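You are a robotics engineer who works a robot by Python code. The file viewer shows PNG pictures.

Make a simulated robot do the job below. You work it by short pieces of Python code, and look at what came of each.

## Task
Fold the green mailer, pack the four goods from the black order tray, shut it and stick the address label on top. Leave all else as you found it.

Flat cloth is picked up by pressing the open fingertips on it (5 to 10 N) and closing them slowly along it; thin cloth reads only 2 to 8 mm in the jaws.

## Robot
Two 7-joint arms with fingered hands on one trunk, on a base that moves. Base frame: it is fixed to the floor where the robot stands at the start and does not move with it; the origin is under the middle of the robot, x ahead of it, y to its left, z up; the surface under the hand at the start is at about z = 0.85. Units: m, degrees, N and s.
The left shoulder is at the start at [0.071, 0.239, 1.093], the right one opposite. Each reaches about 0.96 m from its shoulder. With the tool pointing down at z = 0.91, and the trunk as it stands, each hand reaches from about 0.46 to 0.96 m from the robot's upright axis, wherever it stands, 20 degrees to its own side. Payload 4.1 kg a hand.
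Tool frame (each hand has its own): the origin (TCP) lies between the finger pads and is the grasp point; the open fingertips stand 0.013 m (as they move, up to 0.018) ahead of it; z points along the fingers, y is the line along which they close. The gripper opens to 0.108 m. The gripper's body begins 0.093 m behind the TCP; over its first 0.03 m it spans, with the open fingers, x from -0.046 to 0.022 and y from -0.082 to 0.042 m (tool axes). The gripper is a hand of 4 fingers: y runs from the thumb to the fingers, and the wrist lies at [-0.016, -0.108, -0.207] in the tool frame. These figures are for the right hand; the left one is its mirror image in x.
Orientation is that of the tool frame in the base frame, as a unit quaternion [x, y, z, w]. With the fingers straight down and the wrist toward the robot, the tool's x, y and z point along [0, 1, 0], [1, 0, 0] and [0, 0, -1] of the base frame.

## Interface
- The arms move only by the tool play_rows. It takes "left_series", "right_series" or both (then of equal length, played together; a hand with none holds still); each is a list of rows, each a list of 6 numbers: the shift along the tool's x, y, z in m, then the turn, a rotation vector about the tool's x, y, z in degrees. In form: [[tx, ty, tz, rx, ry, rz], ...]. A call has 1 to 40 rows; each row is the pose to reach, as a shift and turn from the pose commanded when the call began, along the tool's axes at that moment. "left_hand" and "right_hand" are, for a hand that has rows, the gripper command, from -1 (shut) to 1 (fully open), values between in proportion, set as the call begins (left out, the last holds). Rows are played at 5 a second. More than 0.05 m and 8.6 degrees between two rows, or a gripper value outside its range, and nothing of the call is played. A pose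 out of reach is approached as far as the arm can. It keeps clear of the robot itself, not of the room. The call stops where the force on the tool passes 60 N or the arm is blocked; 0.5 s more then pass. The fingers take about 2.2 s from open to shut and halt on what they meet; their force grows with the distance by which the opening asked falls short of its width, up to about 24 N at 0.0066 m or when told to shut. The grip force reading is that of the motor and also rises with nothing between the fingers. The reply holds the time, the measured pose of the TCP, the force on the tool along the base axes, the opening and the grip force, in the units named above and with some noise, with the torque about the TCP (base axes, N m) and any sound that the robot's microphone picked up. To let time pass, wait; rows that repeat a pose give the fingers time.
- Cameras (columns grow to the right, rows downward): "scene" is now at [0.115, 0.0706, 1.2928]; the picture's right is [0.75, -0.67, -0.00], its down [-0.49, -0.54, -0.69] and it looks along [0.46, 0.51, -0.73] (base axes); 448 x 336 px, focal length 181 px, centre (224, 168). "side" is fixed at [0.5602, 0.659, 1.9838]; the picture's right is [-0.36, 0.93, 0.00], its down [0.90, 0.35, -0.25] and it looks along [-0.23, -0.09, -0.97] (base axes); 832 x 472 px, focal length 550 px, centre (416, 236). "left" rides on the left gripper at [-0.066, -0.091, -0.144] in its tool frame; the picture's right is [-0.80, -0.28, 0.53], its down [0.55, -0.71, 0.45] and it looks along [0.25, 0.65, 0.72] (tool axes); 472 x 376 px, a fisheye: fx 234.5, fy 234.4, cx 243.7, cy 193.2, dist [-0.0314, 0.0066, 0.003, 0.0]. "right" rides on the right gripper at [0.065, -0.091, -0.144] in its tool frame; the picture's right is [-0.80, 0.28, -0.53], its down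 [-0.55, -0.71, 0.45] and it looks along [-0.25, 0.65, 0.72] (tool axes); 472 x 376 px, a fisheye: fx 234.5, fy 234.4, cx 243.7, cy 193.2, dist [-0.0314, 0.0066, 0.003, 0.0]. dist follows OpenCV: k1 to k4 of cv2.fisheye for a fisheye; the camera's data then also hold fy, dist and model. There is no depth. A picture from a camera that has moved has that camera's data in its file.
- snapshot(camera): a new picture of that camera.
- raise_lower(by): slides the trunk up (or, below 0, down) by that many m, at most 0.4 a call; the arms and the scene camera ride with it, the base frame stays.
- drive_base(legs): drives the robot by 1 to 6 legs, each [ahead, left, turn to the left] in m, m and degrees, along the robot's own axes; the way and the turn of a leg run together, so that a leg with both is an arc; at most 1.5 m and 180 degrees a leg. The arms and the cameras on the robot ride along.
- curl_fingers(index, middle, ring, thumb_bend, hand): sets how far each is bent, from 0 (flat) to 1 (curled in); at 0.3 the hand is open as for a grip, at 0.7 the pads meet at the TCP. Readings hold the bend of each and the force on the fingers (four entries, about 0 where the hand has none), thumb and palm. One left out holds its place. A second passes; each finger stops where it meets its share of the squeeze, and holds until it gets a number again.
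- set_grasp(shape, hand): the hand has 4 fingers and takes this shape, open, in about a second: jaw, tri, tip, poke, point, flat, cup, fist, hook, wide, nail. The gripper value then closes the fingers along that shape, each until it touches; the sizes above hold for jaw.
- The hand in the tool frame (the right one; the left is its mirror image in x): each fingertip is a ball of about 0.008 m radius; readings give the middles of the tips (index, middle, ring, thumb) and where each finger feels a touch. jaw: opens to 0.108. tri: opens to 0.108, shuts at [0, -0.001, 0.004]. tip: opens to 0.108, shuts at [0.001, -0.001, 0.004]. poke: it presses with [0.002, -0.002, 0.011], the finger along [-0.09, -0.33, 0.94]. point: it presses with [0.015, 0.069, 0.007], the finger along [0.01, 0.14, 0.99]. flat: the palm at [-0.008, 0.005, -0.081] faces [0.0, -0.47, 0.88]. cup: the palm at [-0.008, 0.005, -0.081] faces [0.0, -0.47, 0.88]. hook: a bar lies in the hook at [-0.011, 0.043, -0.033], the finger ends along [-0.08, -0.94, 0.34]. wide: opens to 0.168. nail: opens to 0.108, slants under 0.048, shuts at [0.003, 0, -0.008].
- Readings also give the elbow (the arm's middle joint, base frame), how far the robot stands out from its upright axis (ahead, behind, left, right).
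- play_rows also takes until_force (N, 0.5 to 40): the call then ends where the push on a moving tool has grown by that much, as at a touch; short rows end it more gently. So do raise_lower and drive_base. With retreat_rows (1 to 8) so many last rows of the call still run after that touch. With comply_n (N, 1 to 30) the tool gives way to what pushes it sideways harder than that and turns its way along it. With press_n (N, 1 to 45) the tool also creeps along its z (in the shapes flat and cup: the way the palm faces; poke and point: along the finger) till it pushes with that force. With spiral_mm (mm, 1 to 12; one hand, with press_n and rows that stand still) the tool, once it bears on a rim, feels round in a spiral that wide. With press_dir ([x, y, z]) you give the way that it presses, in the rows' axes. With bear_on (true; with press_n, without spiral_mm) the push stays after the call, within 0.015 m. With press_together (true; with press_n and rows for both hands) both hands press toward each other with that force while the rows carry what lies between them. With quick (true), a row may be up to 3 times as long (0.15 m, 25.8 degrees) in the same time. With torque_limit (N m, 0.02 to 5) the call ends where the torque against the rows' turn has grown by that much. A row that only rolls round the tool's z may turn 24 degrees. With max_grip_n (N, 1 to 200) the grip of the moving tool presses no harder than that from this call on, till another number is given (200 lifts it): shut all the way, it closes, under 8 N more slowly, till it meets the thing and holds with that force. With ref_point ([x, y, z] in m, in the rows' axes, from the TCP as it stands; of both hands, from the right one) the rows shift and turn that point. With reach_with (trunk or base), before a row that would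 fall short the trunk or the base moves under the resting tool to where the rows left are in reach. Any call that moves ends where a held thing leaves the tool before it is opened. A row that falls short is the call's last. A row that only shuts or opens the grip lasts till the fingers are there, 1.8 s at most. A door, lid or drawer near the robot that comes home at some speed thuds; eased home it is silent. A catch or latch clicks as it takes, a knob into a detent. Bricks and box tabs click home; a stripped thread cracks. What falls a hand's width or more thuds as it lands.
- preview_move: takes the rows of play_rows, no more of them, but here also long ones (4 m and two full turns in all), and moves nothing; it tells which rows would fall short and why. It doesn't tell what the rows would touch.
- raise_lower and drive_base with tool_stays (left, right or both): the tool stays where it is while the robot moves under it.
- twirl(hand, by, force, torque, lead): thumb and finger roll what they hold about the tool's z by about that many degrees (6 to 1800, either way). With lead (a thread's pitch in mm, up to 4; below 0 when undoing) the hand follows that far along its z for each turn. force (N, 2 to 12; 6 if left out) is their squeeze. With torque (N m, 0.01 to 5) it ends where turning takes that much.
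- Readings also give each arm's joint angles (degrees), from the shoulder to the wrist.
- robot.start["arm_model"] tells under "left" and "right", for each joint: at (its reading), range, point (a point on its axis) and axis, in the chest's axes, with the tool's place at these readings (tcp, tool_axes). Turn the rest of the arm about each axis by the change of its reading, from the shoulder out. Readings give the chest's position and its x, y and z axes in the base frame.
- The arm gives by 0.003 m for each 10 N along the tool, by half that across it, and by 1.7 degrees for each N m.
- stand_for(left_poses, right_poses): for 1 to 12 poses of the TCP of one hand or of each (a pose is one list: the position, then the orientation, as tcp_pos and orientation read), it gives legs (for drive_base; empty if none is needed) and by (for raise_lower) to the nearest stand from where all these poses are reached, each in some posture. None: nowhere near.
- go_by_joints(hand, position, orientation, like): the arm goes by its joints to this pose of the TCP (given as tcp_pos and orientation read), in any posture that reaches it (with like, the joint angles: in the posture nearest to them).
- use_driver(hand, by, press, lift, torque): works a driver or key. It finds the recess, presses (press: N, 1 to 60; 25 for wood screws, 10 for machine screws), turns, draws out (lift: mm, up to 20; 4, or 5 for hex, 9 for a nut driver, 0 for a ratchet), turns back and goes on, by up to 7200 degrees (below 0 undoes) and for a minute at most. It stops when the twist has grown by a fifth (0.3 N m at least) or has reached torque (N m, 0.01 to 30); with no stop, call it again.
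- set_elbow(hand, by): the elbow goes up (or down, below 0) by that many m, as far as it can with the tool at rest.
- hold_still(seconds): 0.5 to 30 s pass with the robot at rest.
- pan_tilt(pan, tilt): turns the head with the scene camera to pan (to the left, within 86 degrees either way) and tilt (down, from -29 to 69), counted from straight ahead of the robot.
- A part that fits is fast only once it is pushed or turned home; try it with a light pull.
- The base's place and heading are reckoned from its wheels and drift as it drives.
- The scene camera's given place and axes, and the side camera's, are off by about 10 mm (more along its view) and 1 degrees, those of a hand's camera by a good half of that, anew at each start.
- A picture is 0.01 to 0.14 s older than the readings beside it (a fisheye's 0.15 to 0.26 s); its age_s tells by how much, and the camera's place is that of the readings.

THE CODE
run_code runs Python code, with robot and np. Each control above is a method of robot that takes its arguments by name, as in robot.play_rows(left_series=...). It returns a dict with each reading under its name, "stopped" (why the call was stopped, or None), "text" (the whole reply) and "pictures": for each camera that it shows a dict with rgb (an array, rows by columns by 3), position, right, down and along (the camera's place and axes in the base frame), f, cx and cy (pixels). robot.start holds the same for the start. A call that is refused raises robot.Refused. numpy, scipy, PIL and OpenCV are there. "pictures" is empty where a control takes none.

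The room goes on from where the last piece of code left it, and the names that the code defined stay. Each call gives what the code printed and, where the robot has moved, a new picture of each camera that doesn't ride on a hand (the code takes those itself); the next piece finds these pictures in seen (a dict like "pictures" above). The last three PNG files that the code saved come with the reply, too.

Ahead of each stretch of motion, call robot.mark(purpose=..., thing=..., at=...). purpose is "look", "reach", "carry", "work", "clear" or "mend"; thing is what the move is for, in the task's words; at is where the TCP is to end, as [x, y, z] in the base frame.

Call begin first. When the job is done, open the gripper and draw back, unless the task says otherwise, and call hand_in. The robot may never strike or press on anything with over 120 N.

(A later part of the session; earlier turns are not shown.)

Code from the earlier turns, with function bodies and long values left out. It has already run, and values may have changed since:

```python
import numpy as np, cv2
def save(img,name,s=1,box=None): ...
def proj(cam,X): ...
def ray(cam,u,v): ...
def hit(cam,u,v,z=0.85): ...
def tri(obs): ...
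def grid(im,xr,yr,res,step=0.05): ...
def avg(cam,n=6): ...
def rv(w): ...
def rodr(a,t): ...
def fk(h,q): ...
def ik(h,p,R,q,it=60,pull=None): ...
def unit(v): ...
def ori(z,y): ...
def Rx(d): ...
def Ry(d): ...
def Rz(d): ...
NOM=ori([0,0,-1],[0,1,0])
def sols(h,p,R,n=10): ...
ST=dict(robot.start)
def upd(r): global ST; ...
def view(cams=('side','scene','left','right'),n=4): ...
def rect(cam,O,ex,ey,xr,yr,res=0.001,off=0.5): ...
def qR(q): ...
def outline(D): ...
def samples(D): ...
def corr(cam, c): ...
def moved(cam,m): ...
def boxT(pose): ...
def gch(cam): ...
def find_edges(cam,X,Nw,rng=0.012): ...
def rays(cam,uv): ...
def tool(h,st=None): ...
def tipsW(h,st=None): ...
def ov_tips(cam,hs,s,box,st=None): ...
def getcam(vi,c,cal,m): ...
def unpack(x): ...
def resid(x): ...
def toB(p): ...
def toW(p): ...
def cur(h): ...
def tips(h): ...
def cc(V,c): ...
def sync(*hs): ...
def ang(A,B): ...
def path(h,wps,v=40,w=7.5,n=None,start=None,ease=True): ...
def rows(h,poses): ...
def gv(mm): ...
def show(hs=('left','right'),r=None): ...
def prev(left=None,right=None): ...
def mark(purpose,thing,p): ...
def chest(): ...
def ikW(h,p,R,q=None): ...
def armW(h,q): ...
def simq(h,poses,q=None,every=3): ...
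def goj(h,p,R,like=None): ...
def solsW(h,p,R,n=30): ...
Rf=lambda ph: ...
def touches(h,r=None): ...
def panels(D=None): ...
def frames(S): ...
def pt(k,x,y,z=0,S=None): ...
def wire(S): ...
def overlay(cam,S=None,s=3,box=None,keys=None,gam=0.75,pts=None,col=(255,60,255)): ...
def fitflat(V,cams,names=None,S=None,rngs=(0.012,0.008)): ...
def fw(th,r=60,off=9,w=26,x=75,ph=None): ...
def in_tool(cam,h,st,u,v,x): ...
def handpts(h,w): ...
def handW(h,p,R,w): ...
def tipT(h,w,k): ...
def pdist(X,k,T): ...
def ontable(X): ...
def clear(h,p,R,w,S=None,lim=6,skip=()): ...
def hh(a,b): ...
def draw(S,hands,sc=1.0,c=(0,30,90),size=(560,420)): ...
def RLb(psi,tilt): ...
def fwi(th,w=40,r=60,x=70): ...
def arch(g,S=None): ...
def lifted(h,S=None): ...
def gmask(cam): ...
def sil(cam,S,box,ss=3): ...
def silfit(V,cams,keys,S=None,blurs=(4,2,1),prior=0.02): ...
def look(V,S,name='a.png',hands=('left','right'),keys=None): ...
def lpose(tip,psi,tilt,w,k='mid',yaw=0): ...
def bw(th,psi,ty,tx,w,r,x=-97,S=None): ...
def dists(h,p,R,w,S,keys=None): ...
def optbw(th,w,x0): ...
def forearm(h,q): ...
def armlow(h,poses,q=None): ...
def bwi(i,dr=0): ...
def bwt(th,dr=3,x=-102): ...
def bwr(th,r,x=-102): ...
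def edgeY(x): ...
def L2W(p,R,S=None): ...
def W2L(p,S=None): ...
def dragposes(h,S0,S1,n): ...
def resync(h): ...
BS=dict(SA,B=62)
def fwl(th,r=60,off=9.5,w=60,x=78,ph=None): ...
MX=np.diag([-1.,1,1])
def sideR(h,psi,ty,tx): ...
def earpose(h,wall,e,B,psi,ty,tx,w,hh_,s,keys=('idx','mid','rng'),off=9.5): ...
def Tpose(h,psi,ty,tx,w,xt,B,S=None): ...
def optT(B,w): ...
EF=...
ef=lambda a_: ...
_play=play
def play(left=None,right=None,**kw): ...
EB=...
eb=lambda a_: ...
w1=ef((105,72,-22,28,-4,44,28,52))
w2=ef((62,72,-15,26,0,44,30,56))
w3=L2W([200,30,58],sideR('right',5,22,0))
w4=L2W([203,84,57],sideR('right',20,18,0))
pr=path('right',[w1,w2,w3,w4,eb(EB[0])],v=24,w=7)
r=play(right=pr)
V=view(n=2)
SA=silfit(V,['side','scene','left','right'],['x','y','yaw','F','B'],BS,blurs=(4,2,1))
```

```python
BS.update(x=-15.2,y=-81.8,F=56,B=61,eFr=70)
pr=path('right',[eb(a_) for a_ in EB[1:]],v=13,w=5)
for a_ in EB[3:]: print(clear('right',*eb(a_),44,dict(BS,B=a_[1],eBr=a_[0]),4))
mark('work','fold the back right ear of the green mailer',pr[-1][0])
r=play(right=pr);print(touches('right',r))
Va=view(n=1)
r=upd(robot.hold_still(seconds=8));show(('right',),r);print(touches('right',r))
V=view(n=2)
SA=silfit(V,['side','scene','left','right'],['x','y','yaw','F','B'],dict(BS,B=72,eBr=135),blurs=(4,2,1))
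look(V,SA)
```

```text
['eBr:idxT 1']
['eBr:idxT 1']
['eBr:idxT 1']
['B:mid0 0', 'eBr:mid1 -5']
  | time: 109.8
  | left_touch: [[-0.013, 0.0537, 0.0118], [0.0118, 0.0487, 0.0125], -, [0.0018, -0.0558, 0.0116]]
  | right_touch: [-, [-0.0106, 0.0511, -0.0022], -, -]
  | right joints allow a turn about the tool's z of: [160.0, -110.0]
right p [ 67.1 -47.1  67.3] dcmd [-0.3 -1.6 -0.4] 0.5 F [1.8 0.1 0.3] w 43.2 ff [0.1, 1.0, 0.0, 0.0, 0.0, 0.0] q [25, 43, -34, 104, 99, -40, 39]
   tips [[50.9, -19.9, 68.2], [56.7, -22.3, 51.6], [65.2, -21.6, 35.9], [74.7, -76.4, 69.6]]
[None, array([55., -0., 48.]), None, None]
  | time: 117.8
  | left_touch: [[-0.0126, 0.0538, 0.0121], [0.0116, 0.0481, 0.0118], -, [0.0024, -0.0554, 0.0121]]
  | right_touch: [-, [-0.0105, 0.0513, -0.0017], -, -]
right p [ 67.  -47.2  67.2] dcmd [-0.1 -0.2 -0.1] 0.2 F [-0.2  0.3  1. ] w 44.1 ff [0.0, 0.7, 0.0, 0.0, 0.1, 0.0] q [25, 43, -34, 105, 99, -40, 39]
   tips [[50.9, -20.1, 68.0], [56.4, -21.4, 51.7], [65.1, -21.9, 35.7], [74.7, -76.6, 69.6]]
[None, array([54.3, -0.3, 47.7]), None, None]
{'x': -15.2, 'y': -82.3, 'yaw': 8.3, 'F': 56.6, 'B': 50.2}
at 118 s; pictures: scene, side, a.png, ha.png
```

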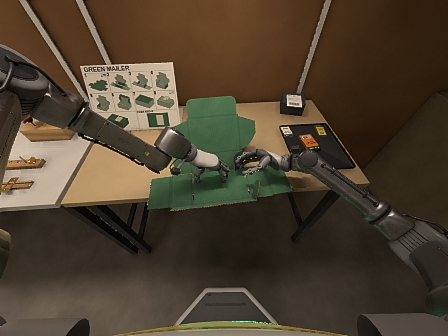

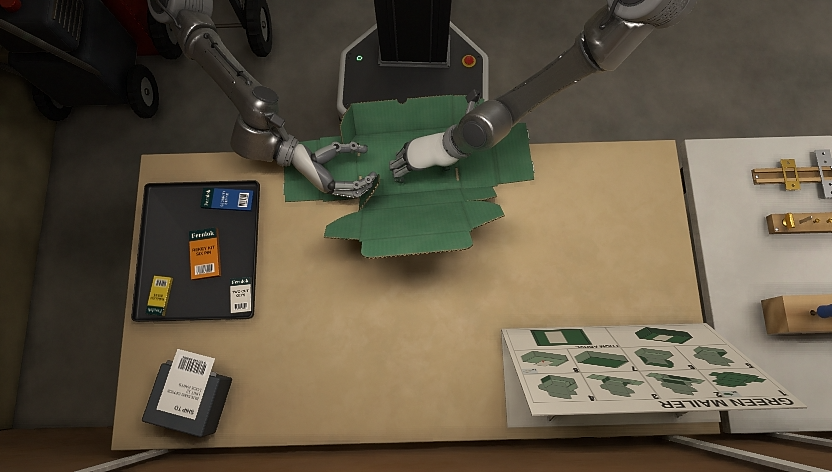

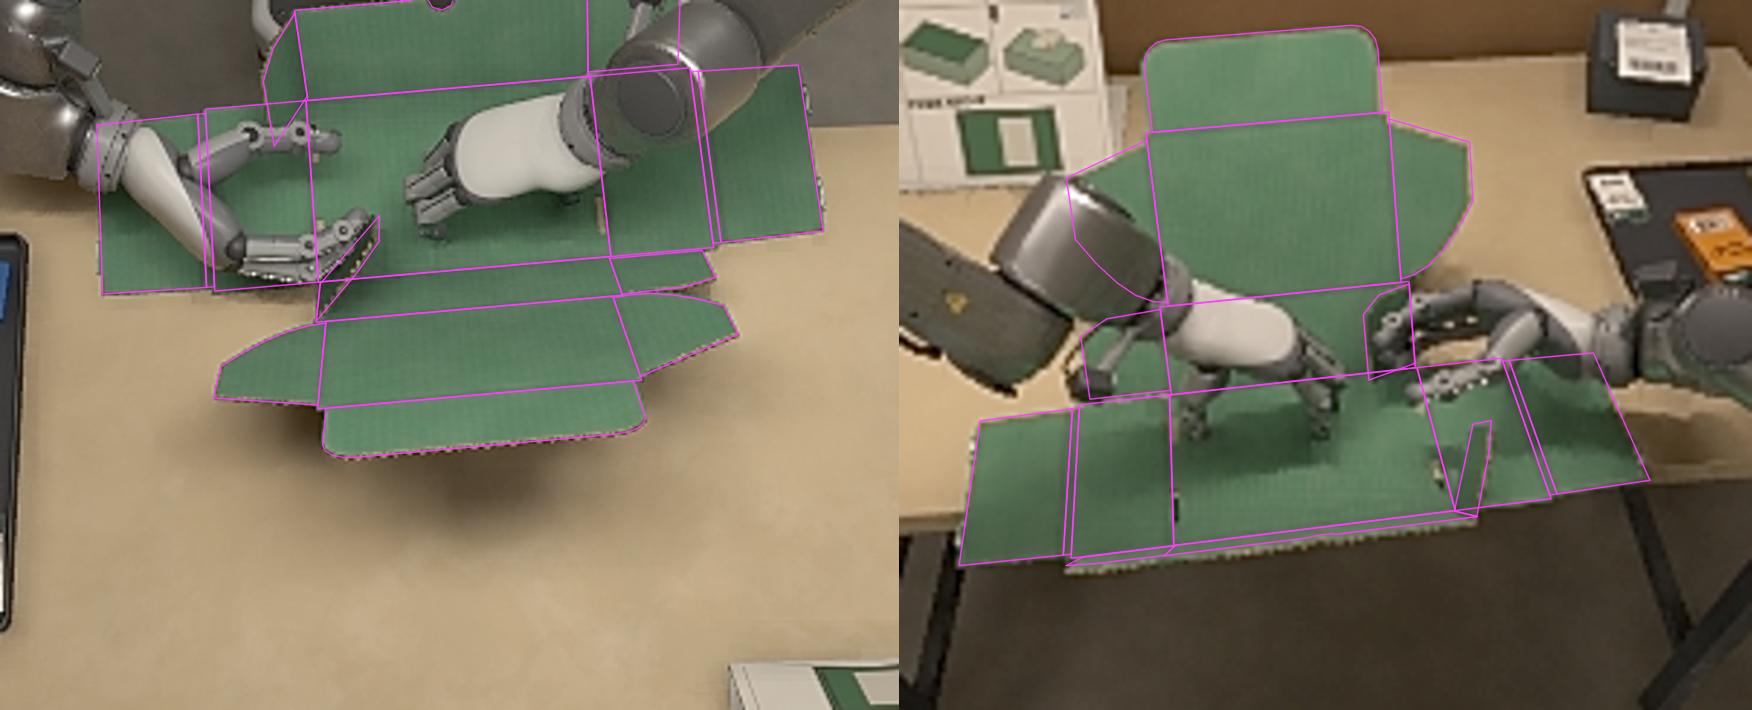

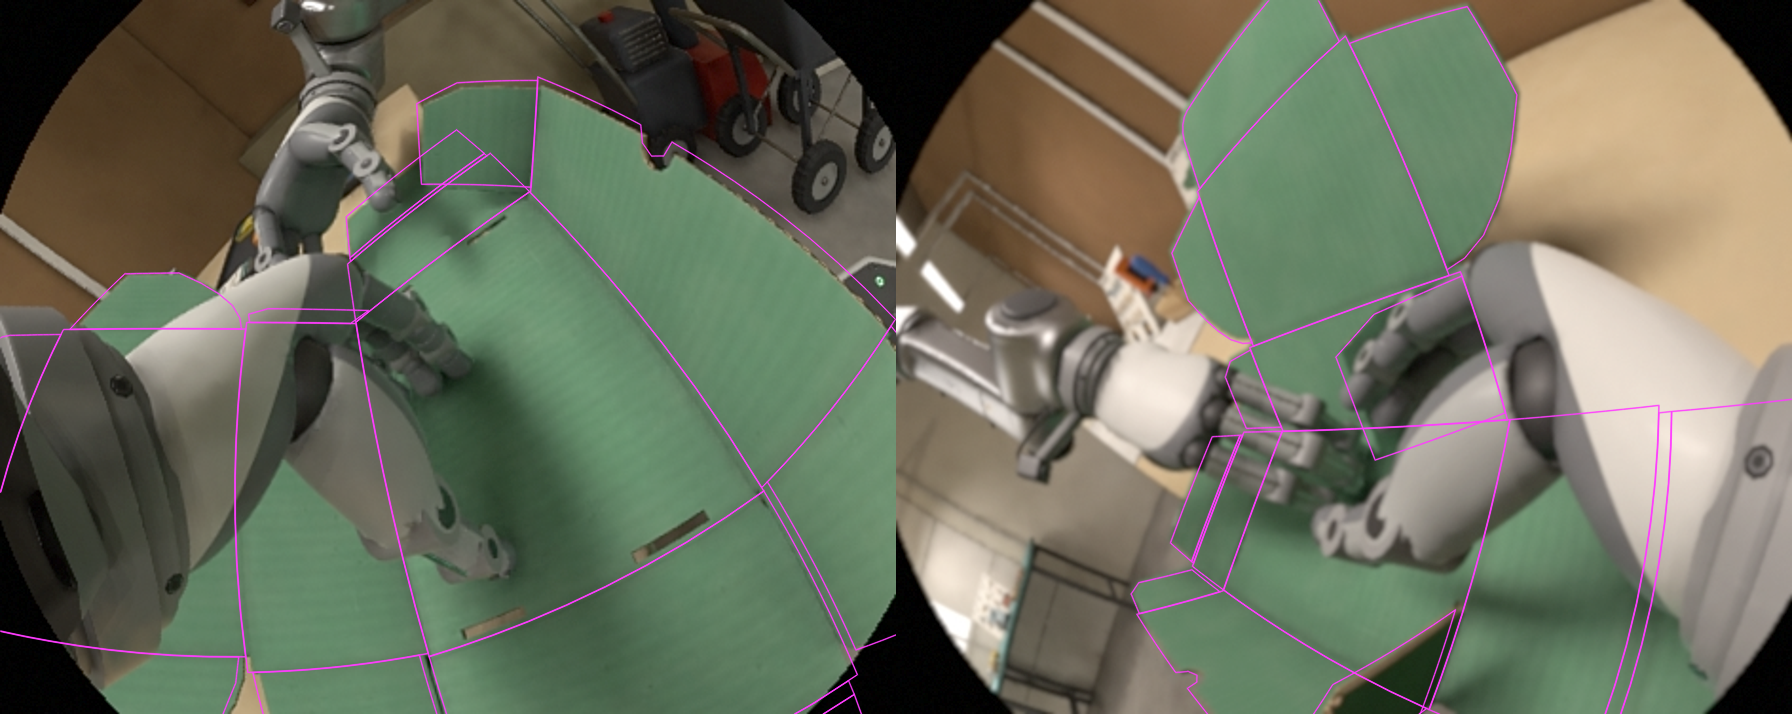

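```python
S_=silfit(Va,['side','scene'],['B'],SA,blurs=(2,1))
w1=eb((100,58,8,16,4,44,24,50));w2=L2W([165,20,72],sideR('right',5,20,4));w3=L2W([230,-40,80],sideR('right',-25,25,0))
pr=path('right',[w1,w2,w3],v=26,w=7)
for p,R in pr: print(W2L(p).round(),clear('right',p,R,44,dict(BS,eBr=85),6))
mark('clear','back right ear of the green mailer',pr[-1][0])
r=play(right=pr)
V=view(n=2)
SA=silfit(V,['side','scene','left','right'],['x','y','yaw','F','B'],dict(BS,B=58,eBr=80),blurs=(4,2,1))
look(V,SA)
```

```text
{'B': 55.4}
[98. 23. 72.] ['eBr:mid1 -10']
[121.  23.  76.] ['eBr:idxT -8']
[144.  22.  74.] []
[167.  20.  72.] []
[184.  15.  72.] []
[199.   6.  73.] []
[212.  -6.  74.] []
[223. -21.  76.] []
[228. -34.  79.] []
[230. -40.  80.] []
  | time: 120.2
  | left_touch: [[-0.0127, 0.0533, 0.0128], [0.0121, 0.0485, 0.0123], -, [0.0017, -0.0552, 0.0121]]
  | right joints allow a turn about the tool's z of: [10.0, -170.0]
right p [217.7 -86.7  81.5] dcmd [-0.5  0.3  1.5] 0.6 F [ 0.4 -0.3 -0.2] w 43.0 ff [0.0, 0.0, 0.0, 0.0, 0.1, 0.0] q [-1, 44, -6, 114, 112, -36, -9]
   tips [[206.7, -62.8, 99.1], [214.0, -55.7, 84.3], [223.8, -47.8, 72.0], [219.6, -112.4, 65.3]]
{'x': -15.2, 'y': -82.1, 'yaw': 8.6, 'F': 55.5, 'B': 49.7}
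at 120 s; pictures: scene, side, a.png, ha.png
```

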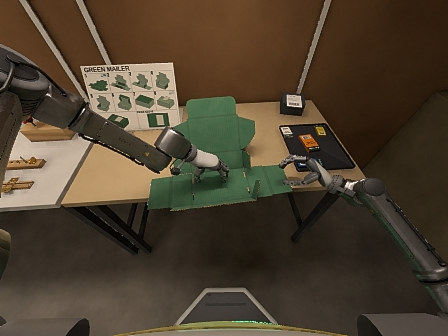

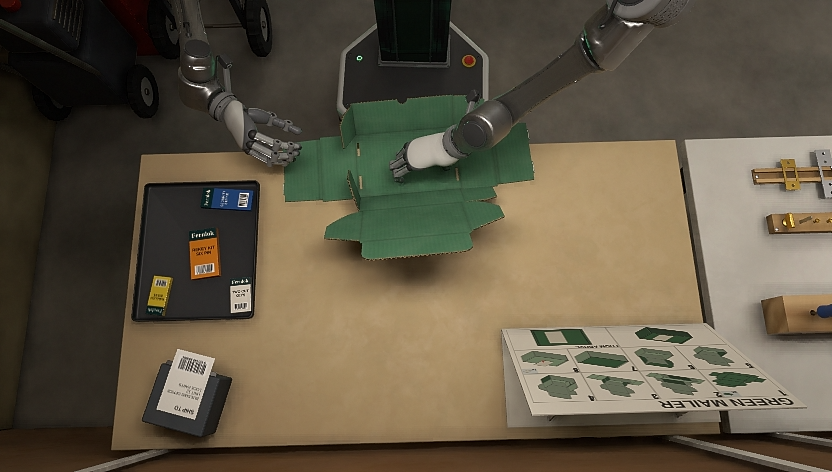

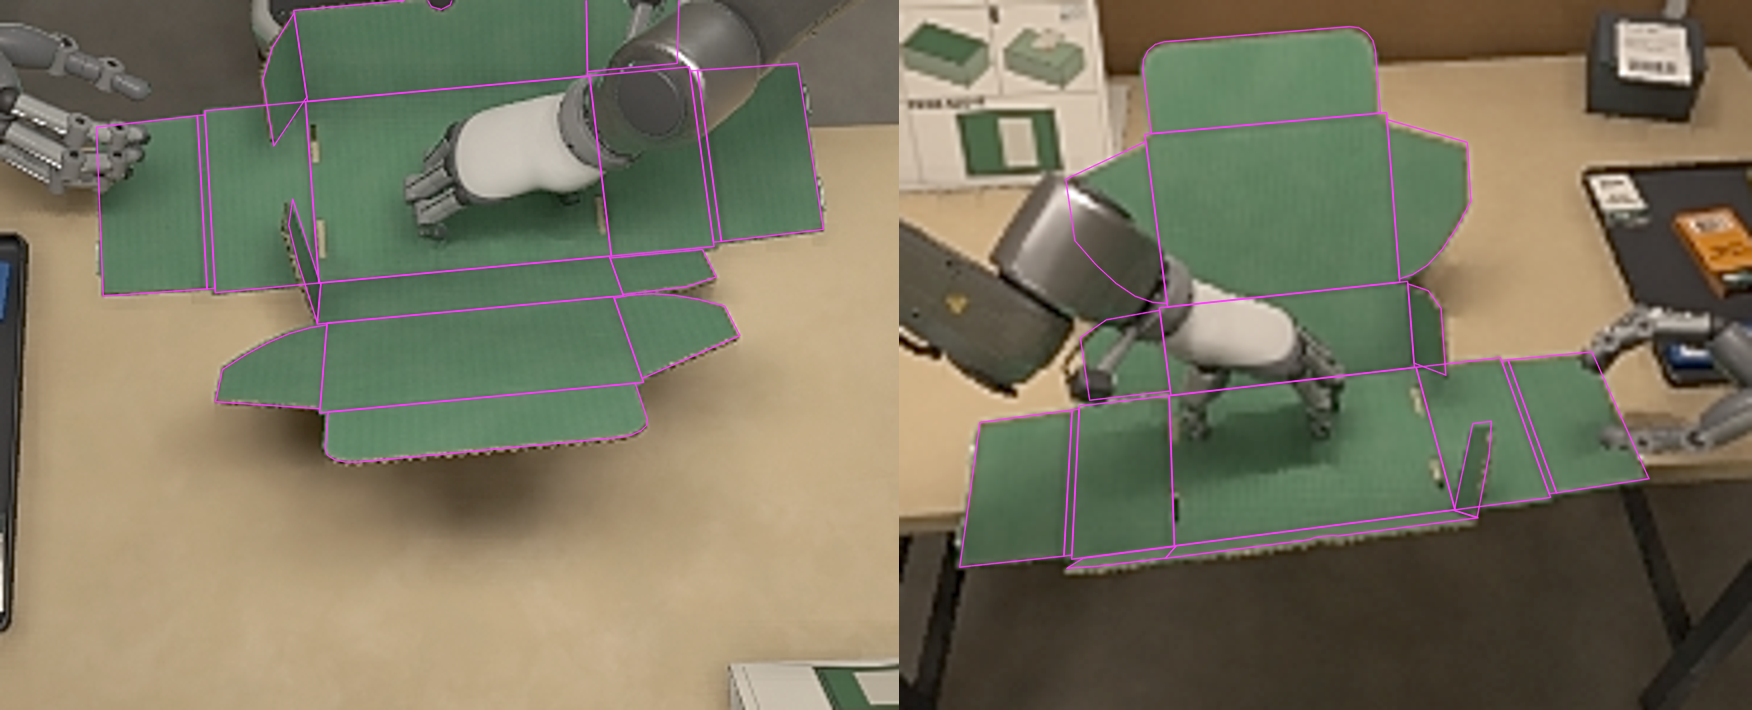

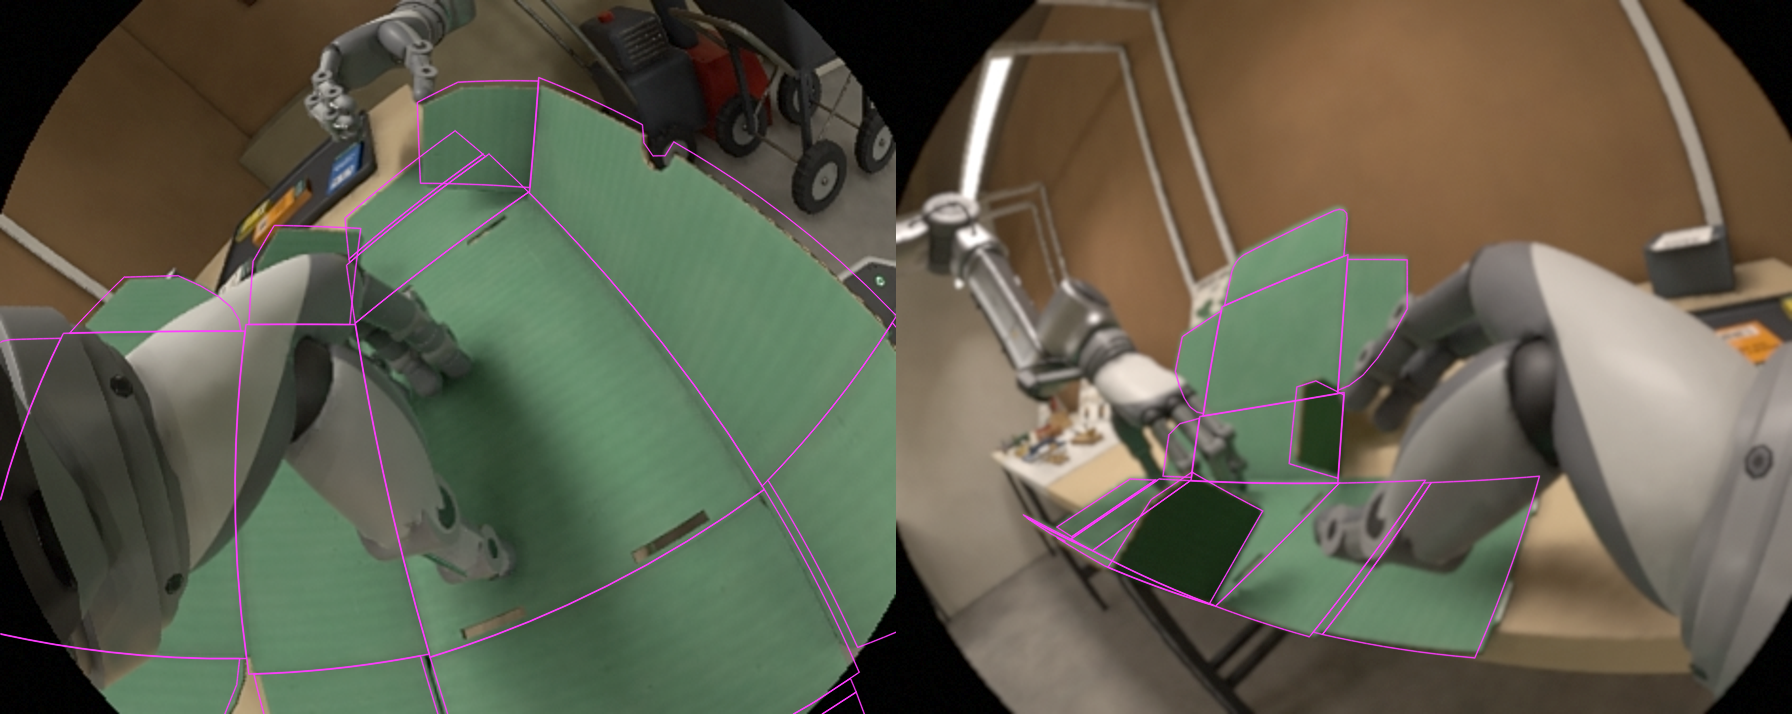

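```python
BS.update(x=-15.2,y=-82.1,yaw=8.6,F=55.5,B=50,eFr=70,eBr=77)
print(W2L([250,-95,0]),[round(W2L([x,-115.5+x*0.0814,0])[1]) for x in(-280,-110,110,250)])
def flap(h,al,r,y,roll,w=44,off=9.5,yaw=15,ph=62):
    sg=1 if h=='right' else -1;a_=np.radians(al);R=Ry(-roll)@Rz(yaw)@Rx(ph)@NOM
    if h=='left': R=MX@R@MX
    P_=np.array([sg*(110.5+r*np.cos(a_)+off*np.sin(a_)),y,1.3+r*np.sin(a_)-off*np.cos(a_)])
    return L2W(P_-R@tipT(h,w,'thb'),R)
FL=[(0,148,-65,-12),(8,148,-62,-8),(20,148,-54,0),(40,146,-50,15),(60,144,-50,32),(80,142,-50,48),(95,141,-50,60),(106,140,-50,68)]
pre=[L2W([262,-85,45],Rz(35)@Rx(45)@Ry(35)@NOM),flap('right',-4,148,-92,-15),flap('right',-3,148,-65,-12)]
pr0=path('right',pre,v=20,w=7)
for p,R in pr0: print(W2L(p).round(),clear('right',p,R,44,BS,6))
for a_ in FL:
    p,R=flap('right',*a_);print(a_[0],W2L(p).round(),clear('right',p,R,44,{**BS,'or':a_[0]},6),hh((*cur('left'),84),(p,R,44)))
prev(right=pr0+[flap('right',*a_) for a_ in FL]);q=simq('right',pr0+[flap('right',*a_) for a_ in FL])
```

```text
[260.28918632 -52.4117304    0.        ] [-16, -28, -43, -53]
[234. -46.  77.] []
[243. -58.  70.] []
[251. -69.  62.] []
[257. -78.  55.] []
[261. -84.  49.] []
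[262. -85.  43.] []
[262. -85.  38.] []
[262. -85.  32.] []
[262. -85.  26.] []
[261. -84.  20.] []
[261. -84.  16.] []
[260. -83.  12.] []
[260. -82.  10.] []
[259. -74.  10.] []
[258. -60.  12.] []
[258. -54.  12.] ['table:thbT 4']
0 [259. -54.  20.] ['ir:thb2 -0', 'table:thbT 4'] mid0-idxT 214
8 [257. -51.  41.] ['ir:thb2 -2'] mid0-idxT 210
20 [247. -43.  71.] ['ir:thb1 -2'] mid0-idxT 199
40 [216. -39. 113.] ['ir:thb1 -3'] mid0-idxT 176
60 [171. -39. 142.] ['ir:thb1 -3'] mid0-idxT 145
80 [120. -39. 154.] ['ir:thb1 -2'] palm00-idx2 101
95 [ 81. -39. 152.] ['ir:thb1 -2'] palm00-idxT 65
106 [ 53. -39. 144.] ['ir:thb1 -1'] palm00-idxT 40
every row is in reach
right fingertips at the last pose, as now bent (base frame): [[0.134, 0.435, 0.995], [0.141, 0.431, 1.011], [0.144, 0.427, 1.028], [0.136, 0.374, 0.992]]
0 [-1, 43, -5, 113, 114, -39, -14] elbow [ 512. -520.  111.] 
3 [-2, 40, 3, 106, 121, -58, -40] elbow [ 499. -526.   99.] 
6 [-5, 36, 6, 108, 119, -58, -53] elbow [ 481. -550.   84.] 
9 [-15, 26, 8, 115, 112, -42, -60] elbow [ 424. -618.   55.] 
12 [-21, 11, 9, 119, 109, -31, -73] elbow [ 329. -663.   32.] 
15 [-18, 9, 8, 118, 105, -27, -76] elbow [ 316. -645.   25.] 
18 [-17, 15, -3, 129, 67, -18, -47] elbow [ 351. -636.   30.] 
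21 [-10, -7, -25, 142, 3, -51, -58] elbow [ 194. -589.   15.] 
23 [-12, -13, -39, 134, -19, -51, -69] elbow [ 145. -603.   27.]
at 120 s; pictures: scene, side
```

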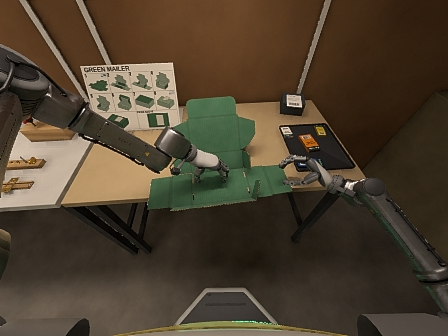

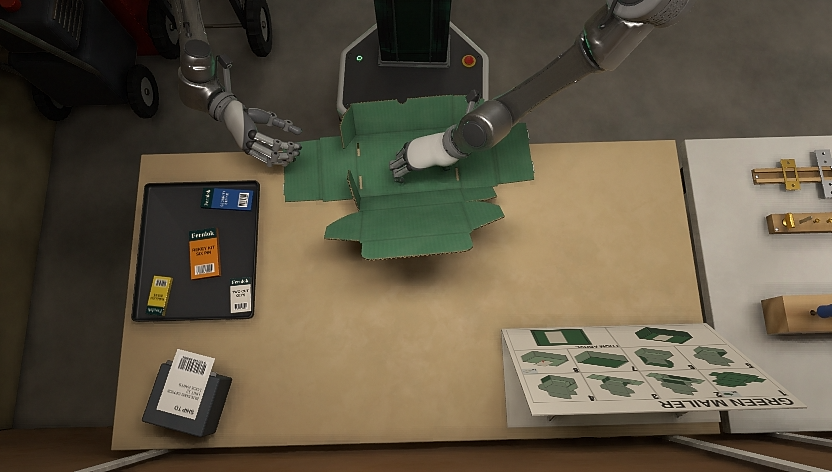

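```python
FL=[(0,150,-65,-8,44,9.5,18,63),(8,150,-62,-3,44,9.5,20,64),(20,151,-55,8,44,9.5,28,66),(40,152,-48,26,44,9.5,45,68),(60,152,-42,44,44,9.5,60,70),(80,152,-38,62,44,9.5,70,72),(95,152,-36,74,44,9.5,75,73),(106,152,-36,83,44,9.5,78,74)]
pre=[L2W([262,-85,45],Rz(35)@Rx(45)@Ry(30)@NOM),flap('right',-4,150,-92,-8,44,9.5,18,63),flap('right',-3,150,-65.5,-8,44,9.5,18,63)]
pr0=path('right',pre,v=20,w=7.5)
for p,R in pr0[-6:]: print(W2L(p).round(),clear('right',p,R,44,BS,6))
for a_ in FL:
    p,R=flap('right',*a_);print(a_[0],W2L(p).round(),clear('right',p,R,44,{**BS,'or':a_[0]},6),hh((*cur('left'),84),(p,R,44)))
prev(right=pr0+[flap('right',*a_) for a_ in FL]);q=simq('right',pr0+[flap('right',*a_) for a_ in FL],every=2)
```

```text
[260. -84.  18.] []
[259. -83.  13.] []
[258. -83.  10.] []
[257. -75.  10.] []
[258. -61.  12.] []
[258. -56.  12.] ['table:thbT 5']
0 [259. -55.  20.] ['ir:thb2 -0', 'table:thbT 4'] mid0-idxT 212
8 [256. -53.  41.] ['ir:thb2 -1'] mid0-idxT 207
20 [245. -47.  71.] ['ir:thb1 -1'] mid0-idxT 194
40 [213. -43. 114.] ['ir:thb2 0'] mid0-idxT 170
60 [169. -40. 144.] ['ir:thbT 0'] idx0-idxT 141
80 [117. -38. 157.] ['ir:thbT 1'] palm00-mid1 96
95 [ 77. -37. 155.] ['ir:thbT 1'] palm00-mid2 60
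106 [ 48. -37. 148.] ['ir:thbT 1'] palm00-rngT 34
every row is in reach
right fingertips at the last pose, as now bent (base frame): [[0.114, 0.434, 0.991], [0.13, 0.441, 0.995], [0.144, 0.448, 1.002], [0.147, 0.384, 1.003]]
0 [-1, 44, -5, 113, 113, -39, -14] elbow [ 513. -521.  112.] 
2 [-3, 41, 1, 110, 118, -49, -32] elbow [ 505. -533.  104.] 
4 [-3, 40, 3, 108, 119, -58, -46] elbow [ 500. -535.   99.] 
6 [-7, 36, 5, 111, 116, -53, -54] elbow [ 481. -563.   84.] 
8 [-14, 29, 7, 116, 111, -44, -61] elbow [ 440. -610.   62.] 
10 [-18, 19, 8, 118, 109, -36, -71] elbow [ 379. -646.   42.] 
12 [-20, 10, 10, 118, 109, -33, -82] elbow [ 318. -658.   28.] 
14 [-17, 10, 9, 117, 108, -31, -80] elbow [ 323. -640.   25.] 
16 [-17, 15, 6, 122, 103, -29, -76] elbow [ 350. -636.   30.] 
18 [-4, 40, -4, 130, 89, -38, -58] elbow [ 496. -538.   96.] 
20 [33, 50, -30, 134, 73, -65, -26] elbow [ 508. -331.  200.] 
22 [52, 39, -47, 129, 68, -84, -12] elbow [ 418. -231.  236.]
at 120 s; pictures: scene, side
```

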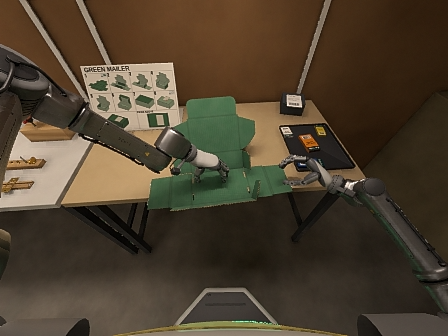

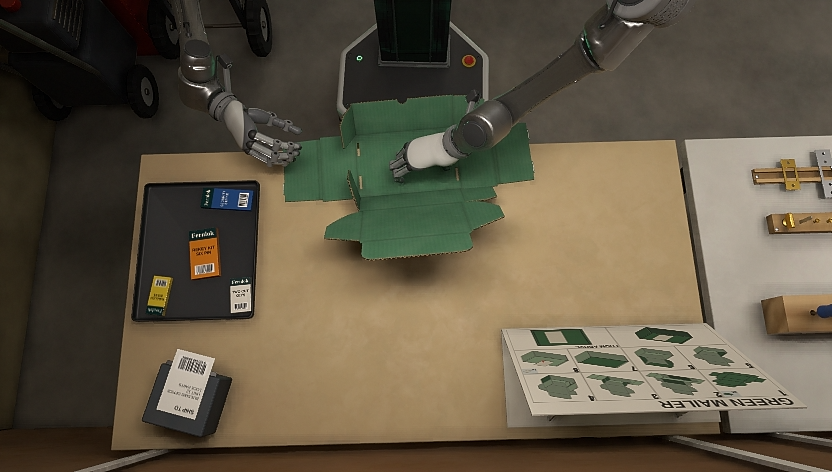

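```python
mark('reach','right side wall of the green mailer',pr0[-1][0])
r=play(right=pr0)
pr=path('right',[flap('right',*a_) for a_ in FL[:5]],v=20,w=7)
mark('work','raise the right side wall of the green mailer',pr[-1][0])
r=play(right=pr);print(touches('right',r))
V=view(n=2)
SA=silfit(V,['side','scene','left','right'],['x','y','yaw','F','B','or','sr'],{**BS,'or':58,'eFr':78,'eBr':80},blurs=(4,2,1))
look(V,SA)
```

```text
| time: 123.7
  | left_touch: [[-0.013, 0.0545, 0.0119], [0.0114, 0.0489, 0.0122], -, [0.0016, -0.056, 0.0115]]
  | right joints allow a turn about the tool's z of: [90.0, -330.0]
right p [248.1 -97.1  13. ] dcmd [-0.1  1.3  0.6] 0.5 F [-0.   0.2 -0.4] w 43.0 ff [0.0, 0.0, 0.0, 0.0, 0.0, 0.1] q [-17, 13, 8, 116, 112, -30, -82]
   tips [[236.7, -84.7, 39.8], [252.9, -77.4, 36.8], [269.8, -72.4, 36.6], [250.5, -106.8, -15.7]]
  | time: 126.7
  | left_touch: [[-0.0127, 0.0535, 0.0129], [0.0105, 0.0495, 0.0128], -, [0.0021, -0.0559, 0.0123]]
  | right_touch: [-, -, -, [-0.0012, -0.022, 0.003]]
  | right joints allow a turn about the tool's z of: [100.0, -190.0]
right p [157.8 -95.8 142.7] dcmd [ 0.1  0.8 -0.9] 0.4 F [ 0.5 -1.1 -1.2] w 44.1 ff [0.1, 0.1, 0.0, 0.1, 0.7, 0.0] q [12, 50, -14, 134, 80, -50, -41]
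   tips [[127.5, -100.0, 150.8], [132.6, -83.9, 157.1], [137.7, -69.9, 166.5], [183.6, -94.4, 126.7]]
[None, None, None, array([176.2, -94.4, 130.4])]
{'x': -15.8, 'y': -82.6, 'yaw': 8.6, 'F': 55.1, 'B': 49.6, 'or': 48.8, 'sr': 22.9}
at 127 s; pictures: scene, side, a.png, ha.png
```

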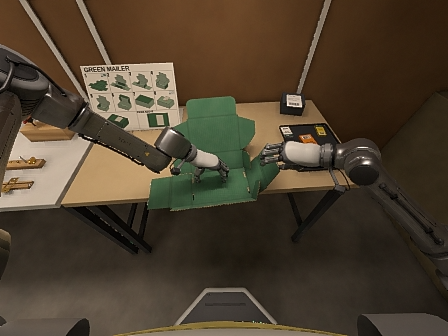

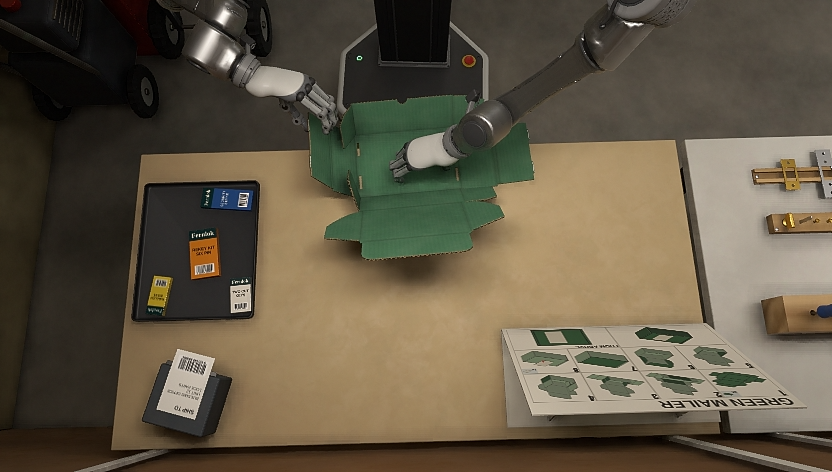

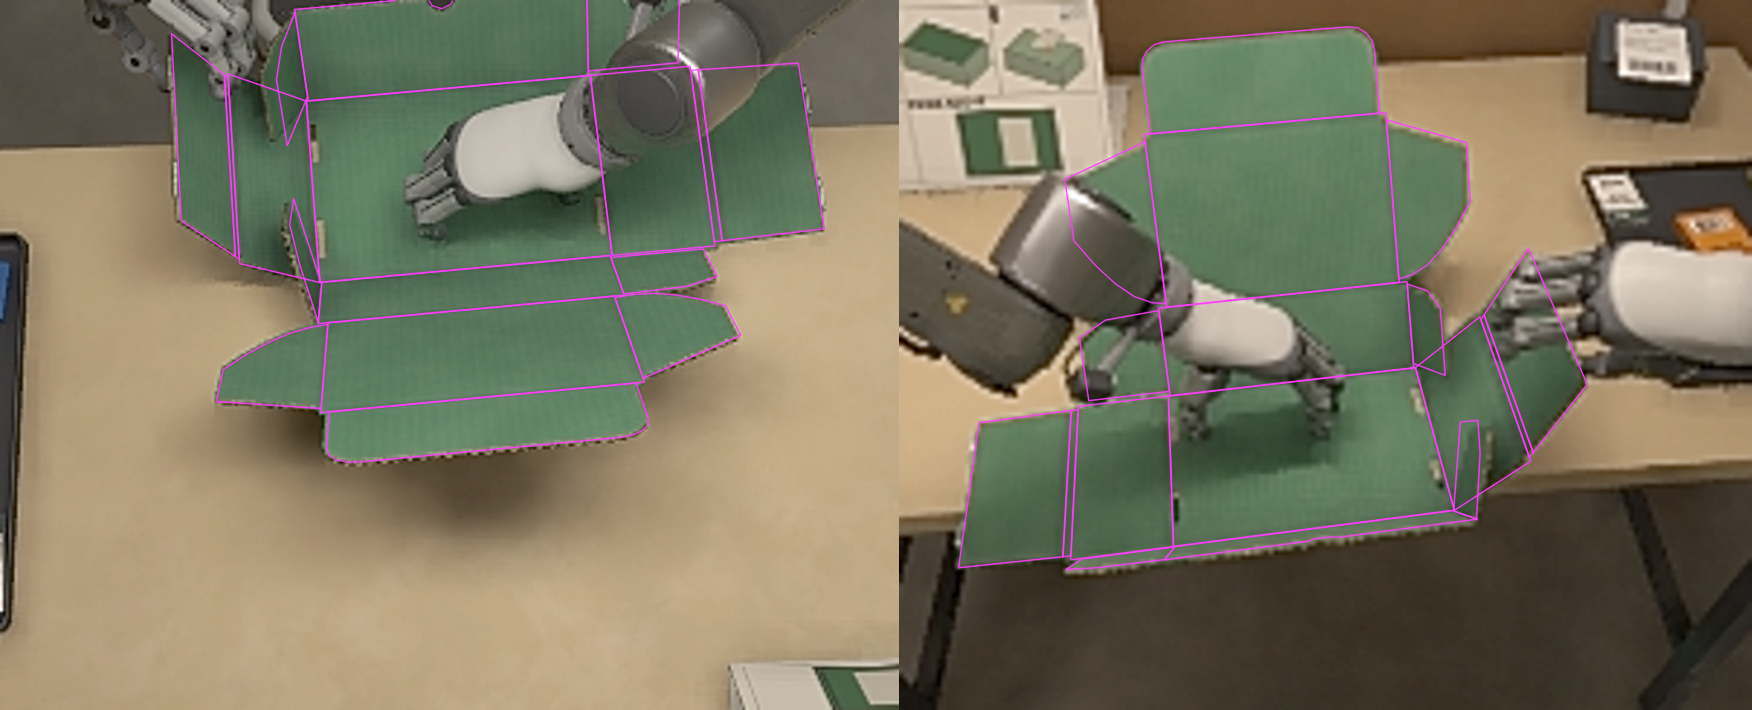

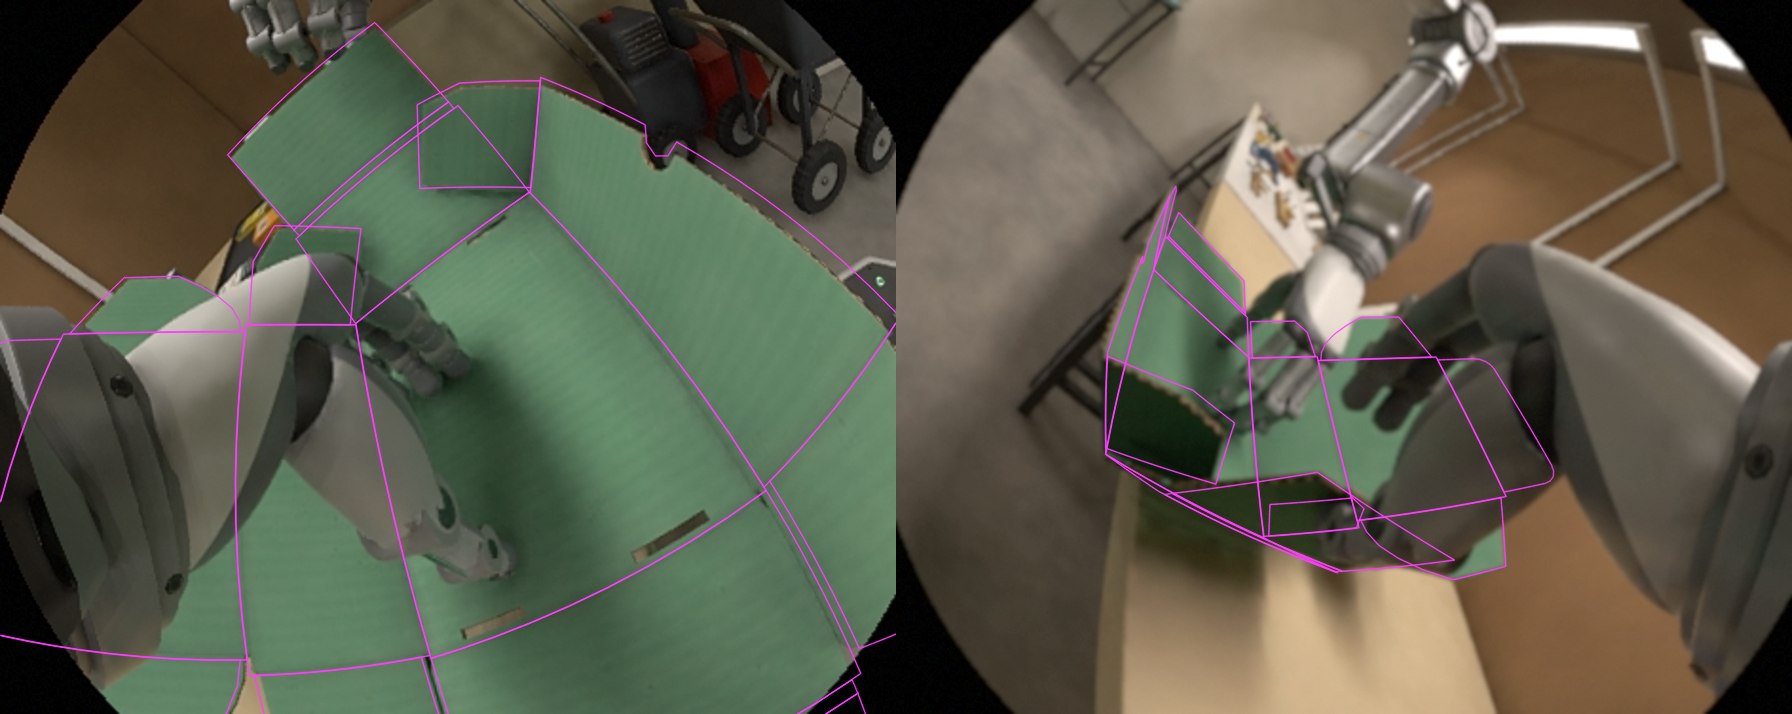

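```python
BS.update(x=-15.4,y=-82.3)
def flap2(h,al,be,s,y,roll,w=44,yaw=70,ph=72,off=9.5,k='thb'):
    sg=1 if h=='right' else -1;a_=np.radians(al);b_=np.radians(al+be);m_=(a_+b_)/2;R=Ry(-roll)@Rz(yaw)@Rx(ph)@NOM
    if h=='left': R=MX@R@MX
    P_=np.array([sg*(110.5+78*np.cos(a_)+6*np.cos(m_)+s*np.cos(b_)+off*np.sin(b_)),y,1.3+78*np.sin(a_)+6*np.sin(m_)+s*np.sin(b_)-off*np.cos(b_)])
    return L2W(P_-R@tipT(h,w,k),R)
F2=[(65,28,66,-42,60,44,68,71),(80,35,64,-42,74,44,74,73),(96,42,62,-42,88,44,78,75)]
for a_ in F2:
    p,R=flap2('right',*a_);print(a_[0],W2L(p).round(),clear('right',p,R,44,{**BS,'or':a_[0],'sr':a_[1]/2,'ir':a_[1]/2},6),hh((*cur('left'),84),(p,R,44)))
pr=path('right',[flap2('right',*a_) for a_ in F2],v=20,w=7)
mark('work','raise the right side wall of the green mailer',pr[-1][0])
r=play(right=pr);print(touches('right',r))
V=view(n=2)
SA=silfit(V,['side','scene','left','right'],['x','y','yaw','F','B','or','sr'],{**BS,'or':94,'sr':42,'eFr':95,'eBr':95},blurs=(4,2,1))
look(V,SA)
```

```text
65 [121. -42. 152.] ['ir:thbT 1'] palm00-mid1 99
80 [ 75. -43. 148.] ['ir:thbT 1'] palm00-mid1 58
96 [ 30. -43. 128.] ['ir:thbT 1'] palm00-rngT 14
  | time: 129.0
  | left_touch: [[-0.0131, 0.0553, 0.0114], [0.0107, 0.05, 0.0124], -, [0.0014, -0.0558, 0.012]]
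  | right_touch: [-, -, -, [-0.0013, -0.0251, 0.0061]]
  | right joints allow a turn about the tool's z of: [110.0, -200.0]
right p [  21.  -121.5  129.1] dcmd [ 0.2 -0.9  0.9] 0.3 F [1.5 0.  1.1] w 44.6 ff [0.0, 0.1, 0.1, 0.0, 1.7, 0.0] q [51, 34, -50, 130, 62, -89, -10]
   tips [[-6.4, -131.1, 116.8], [-8.3, -113.8, 121.3], [-12.1, -98.2, 128.5], [51.7, -114.5, 134.3]]
[None, None, None, array([  46.4, -116.4,  129.2])]
{'x': -15.8, 'y': -85.0, 'yaw': 8.2, 'F': 57.8, 'B': 49.1, 'or': 103.5, 'sr': 30.1}
at 129 s; pictures: scene, side, a.png, ha.png
```

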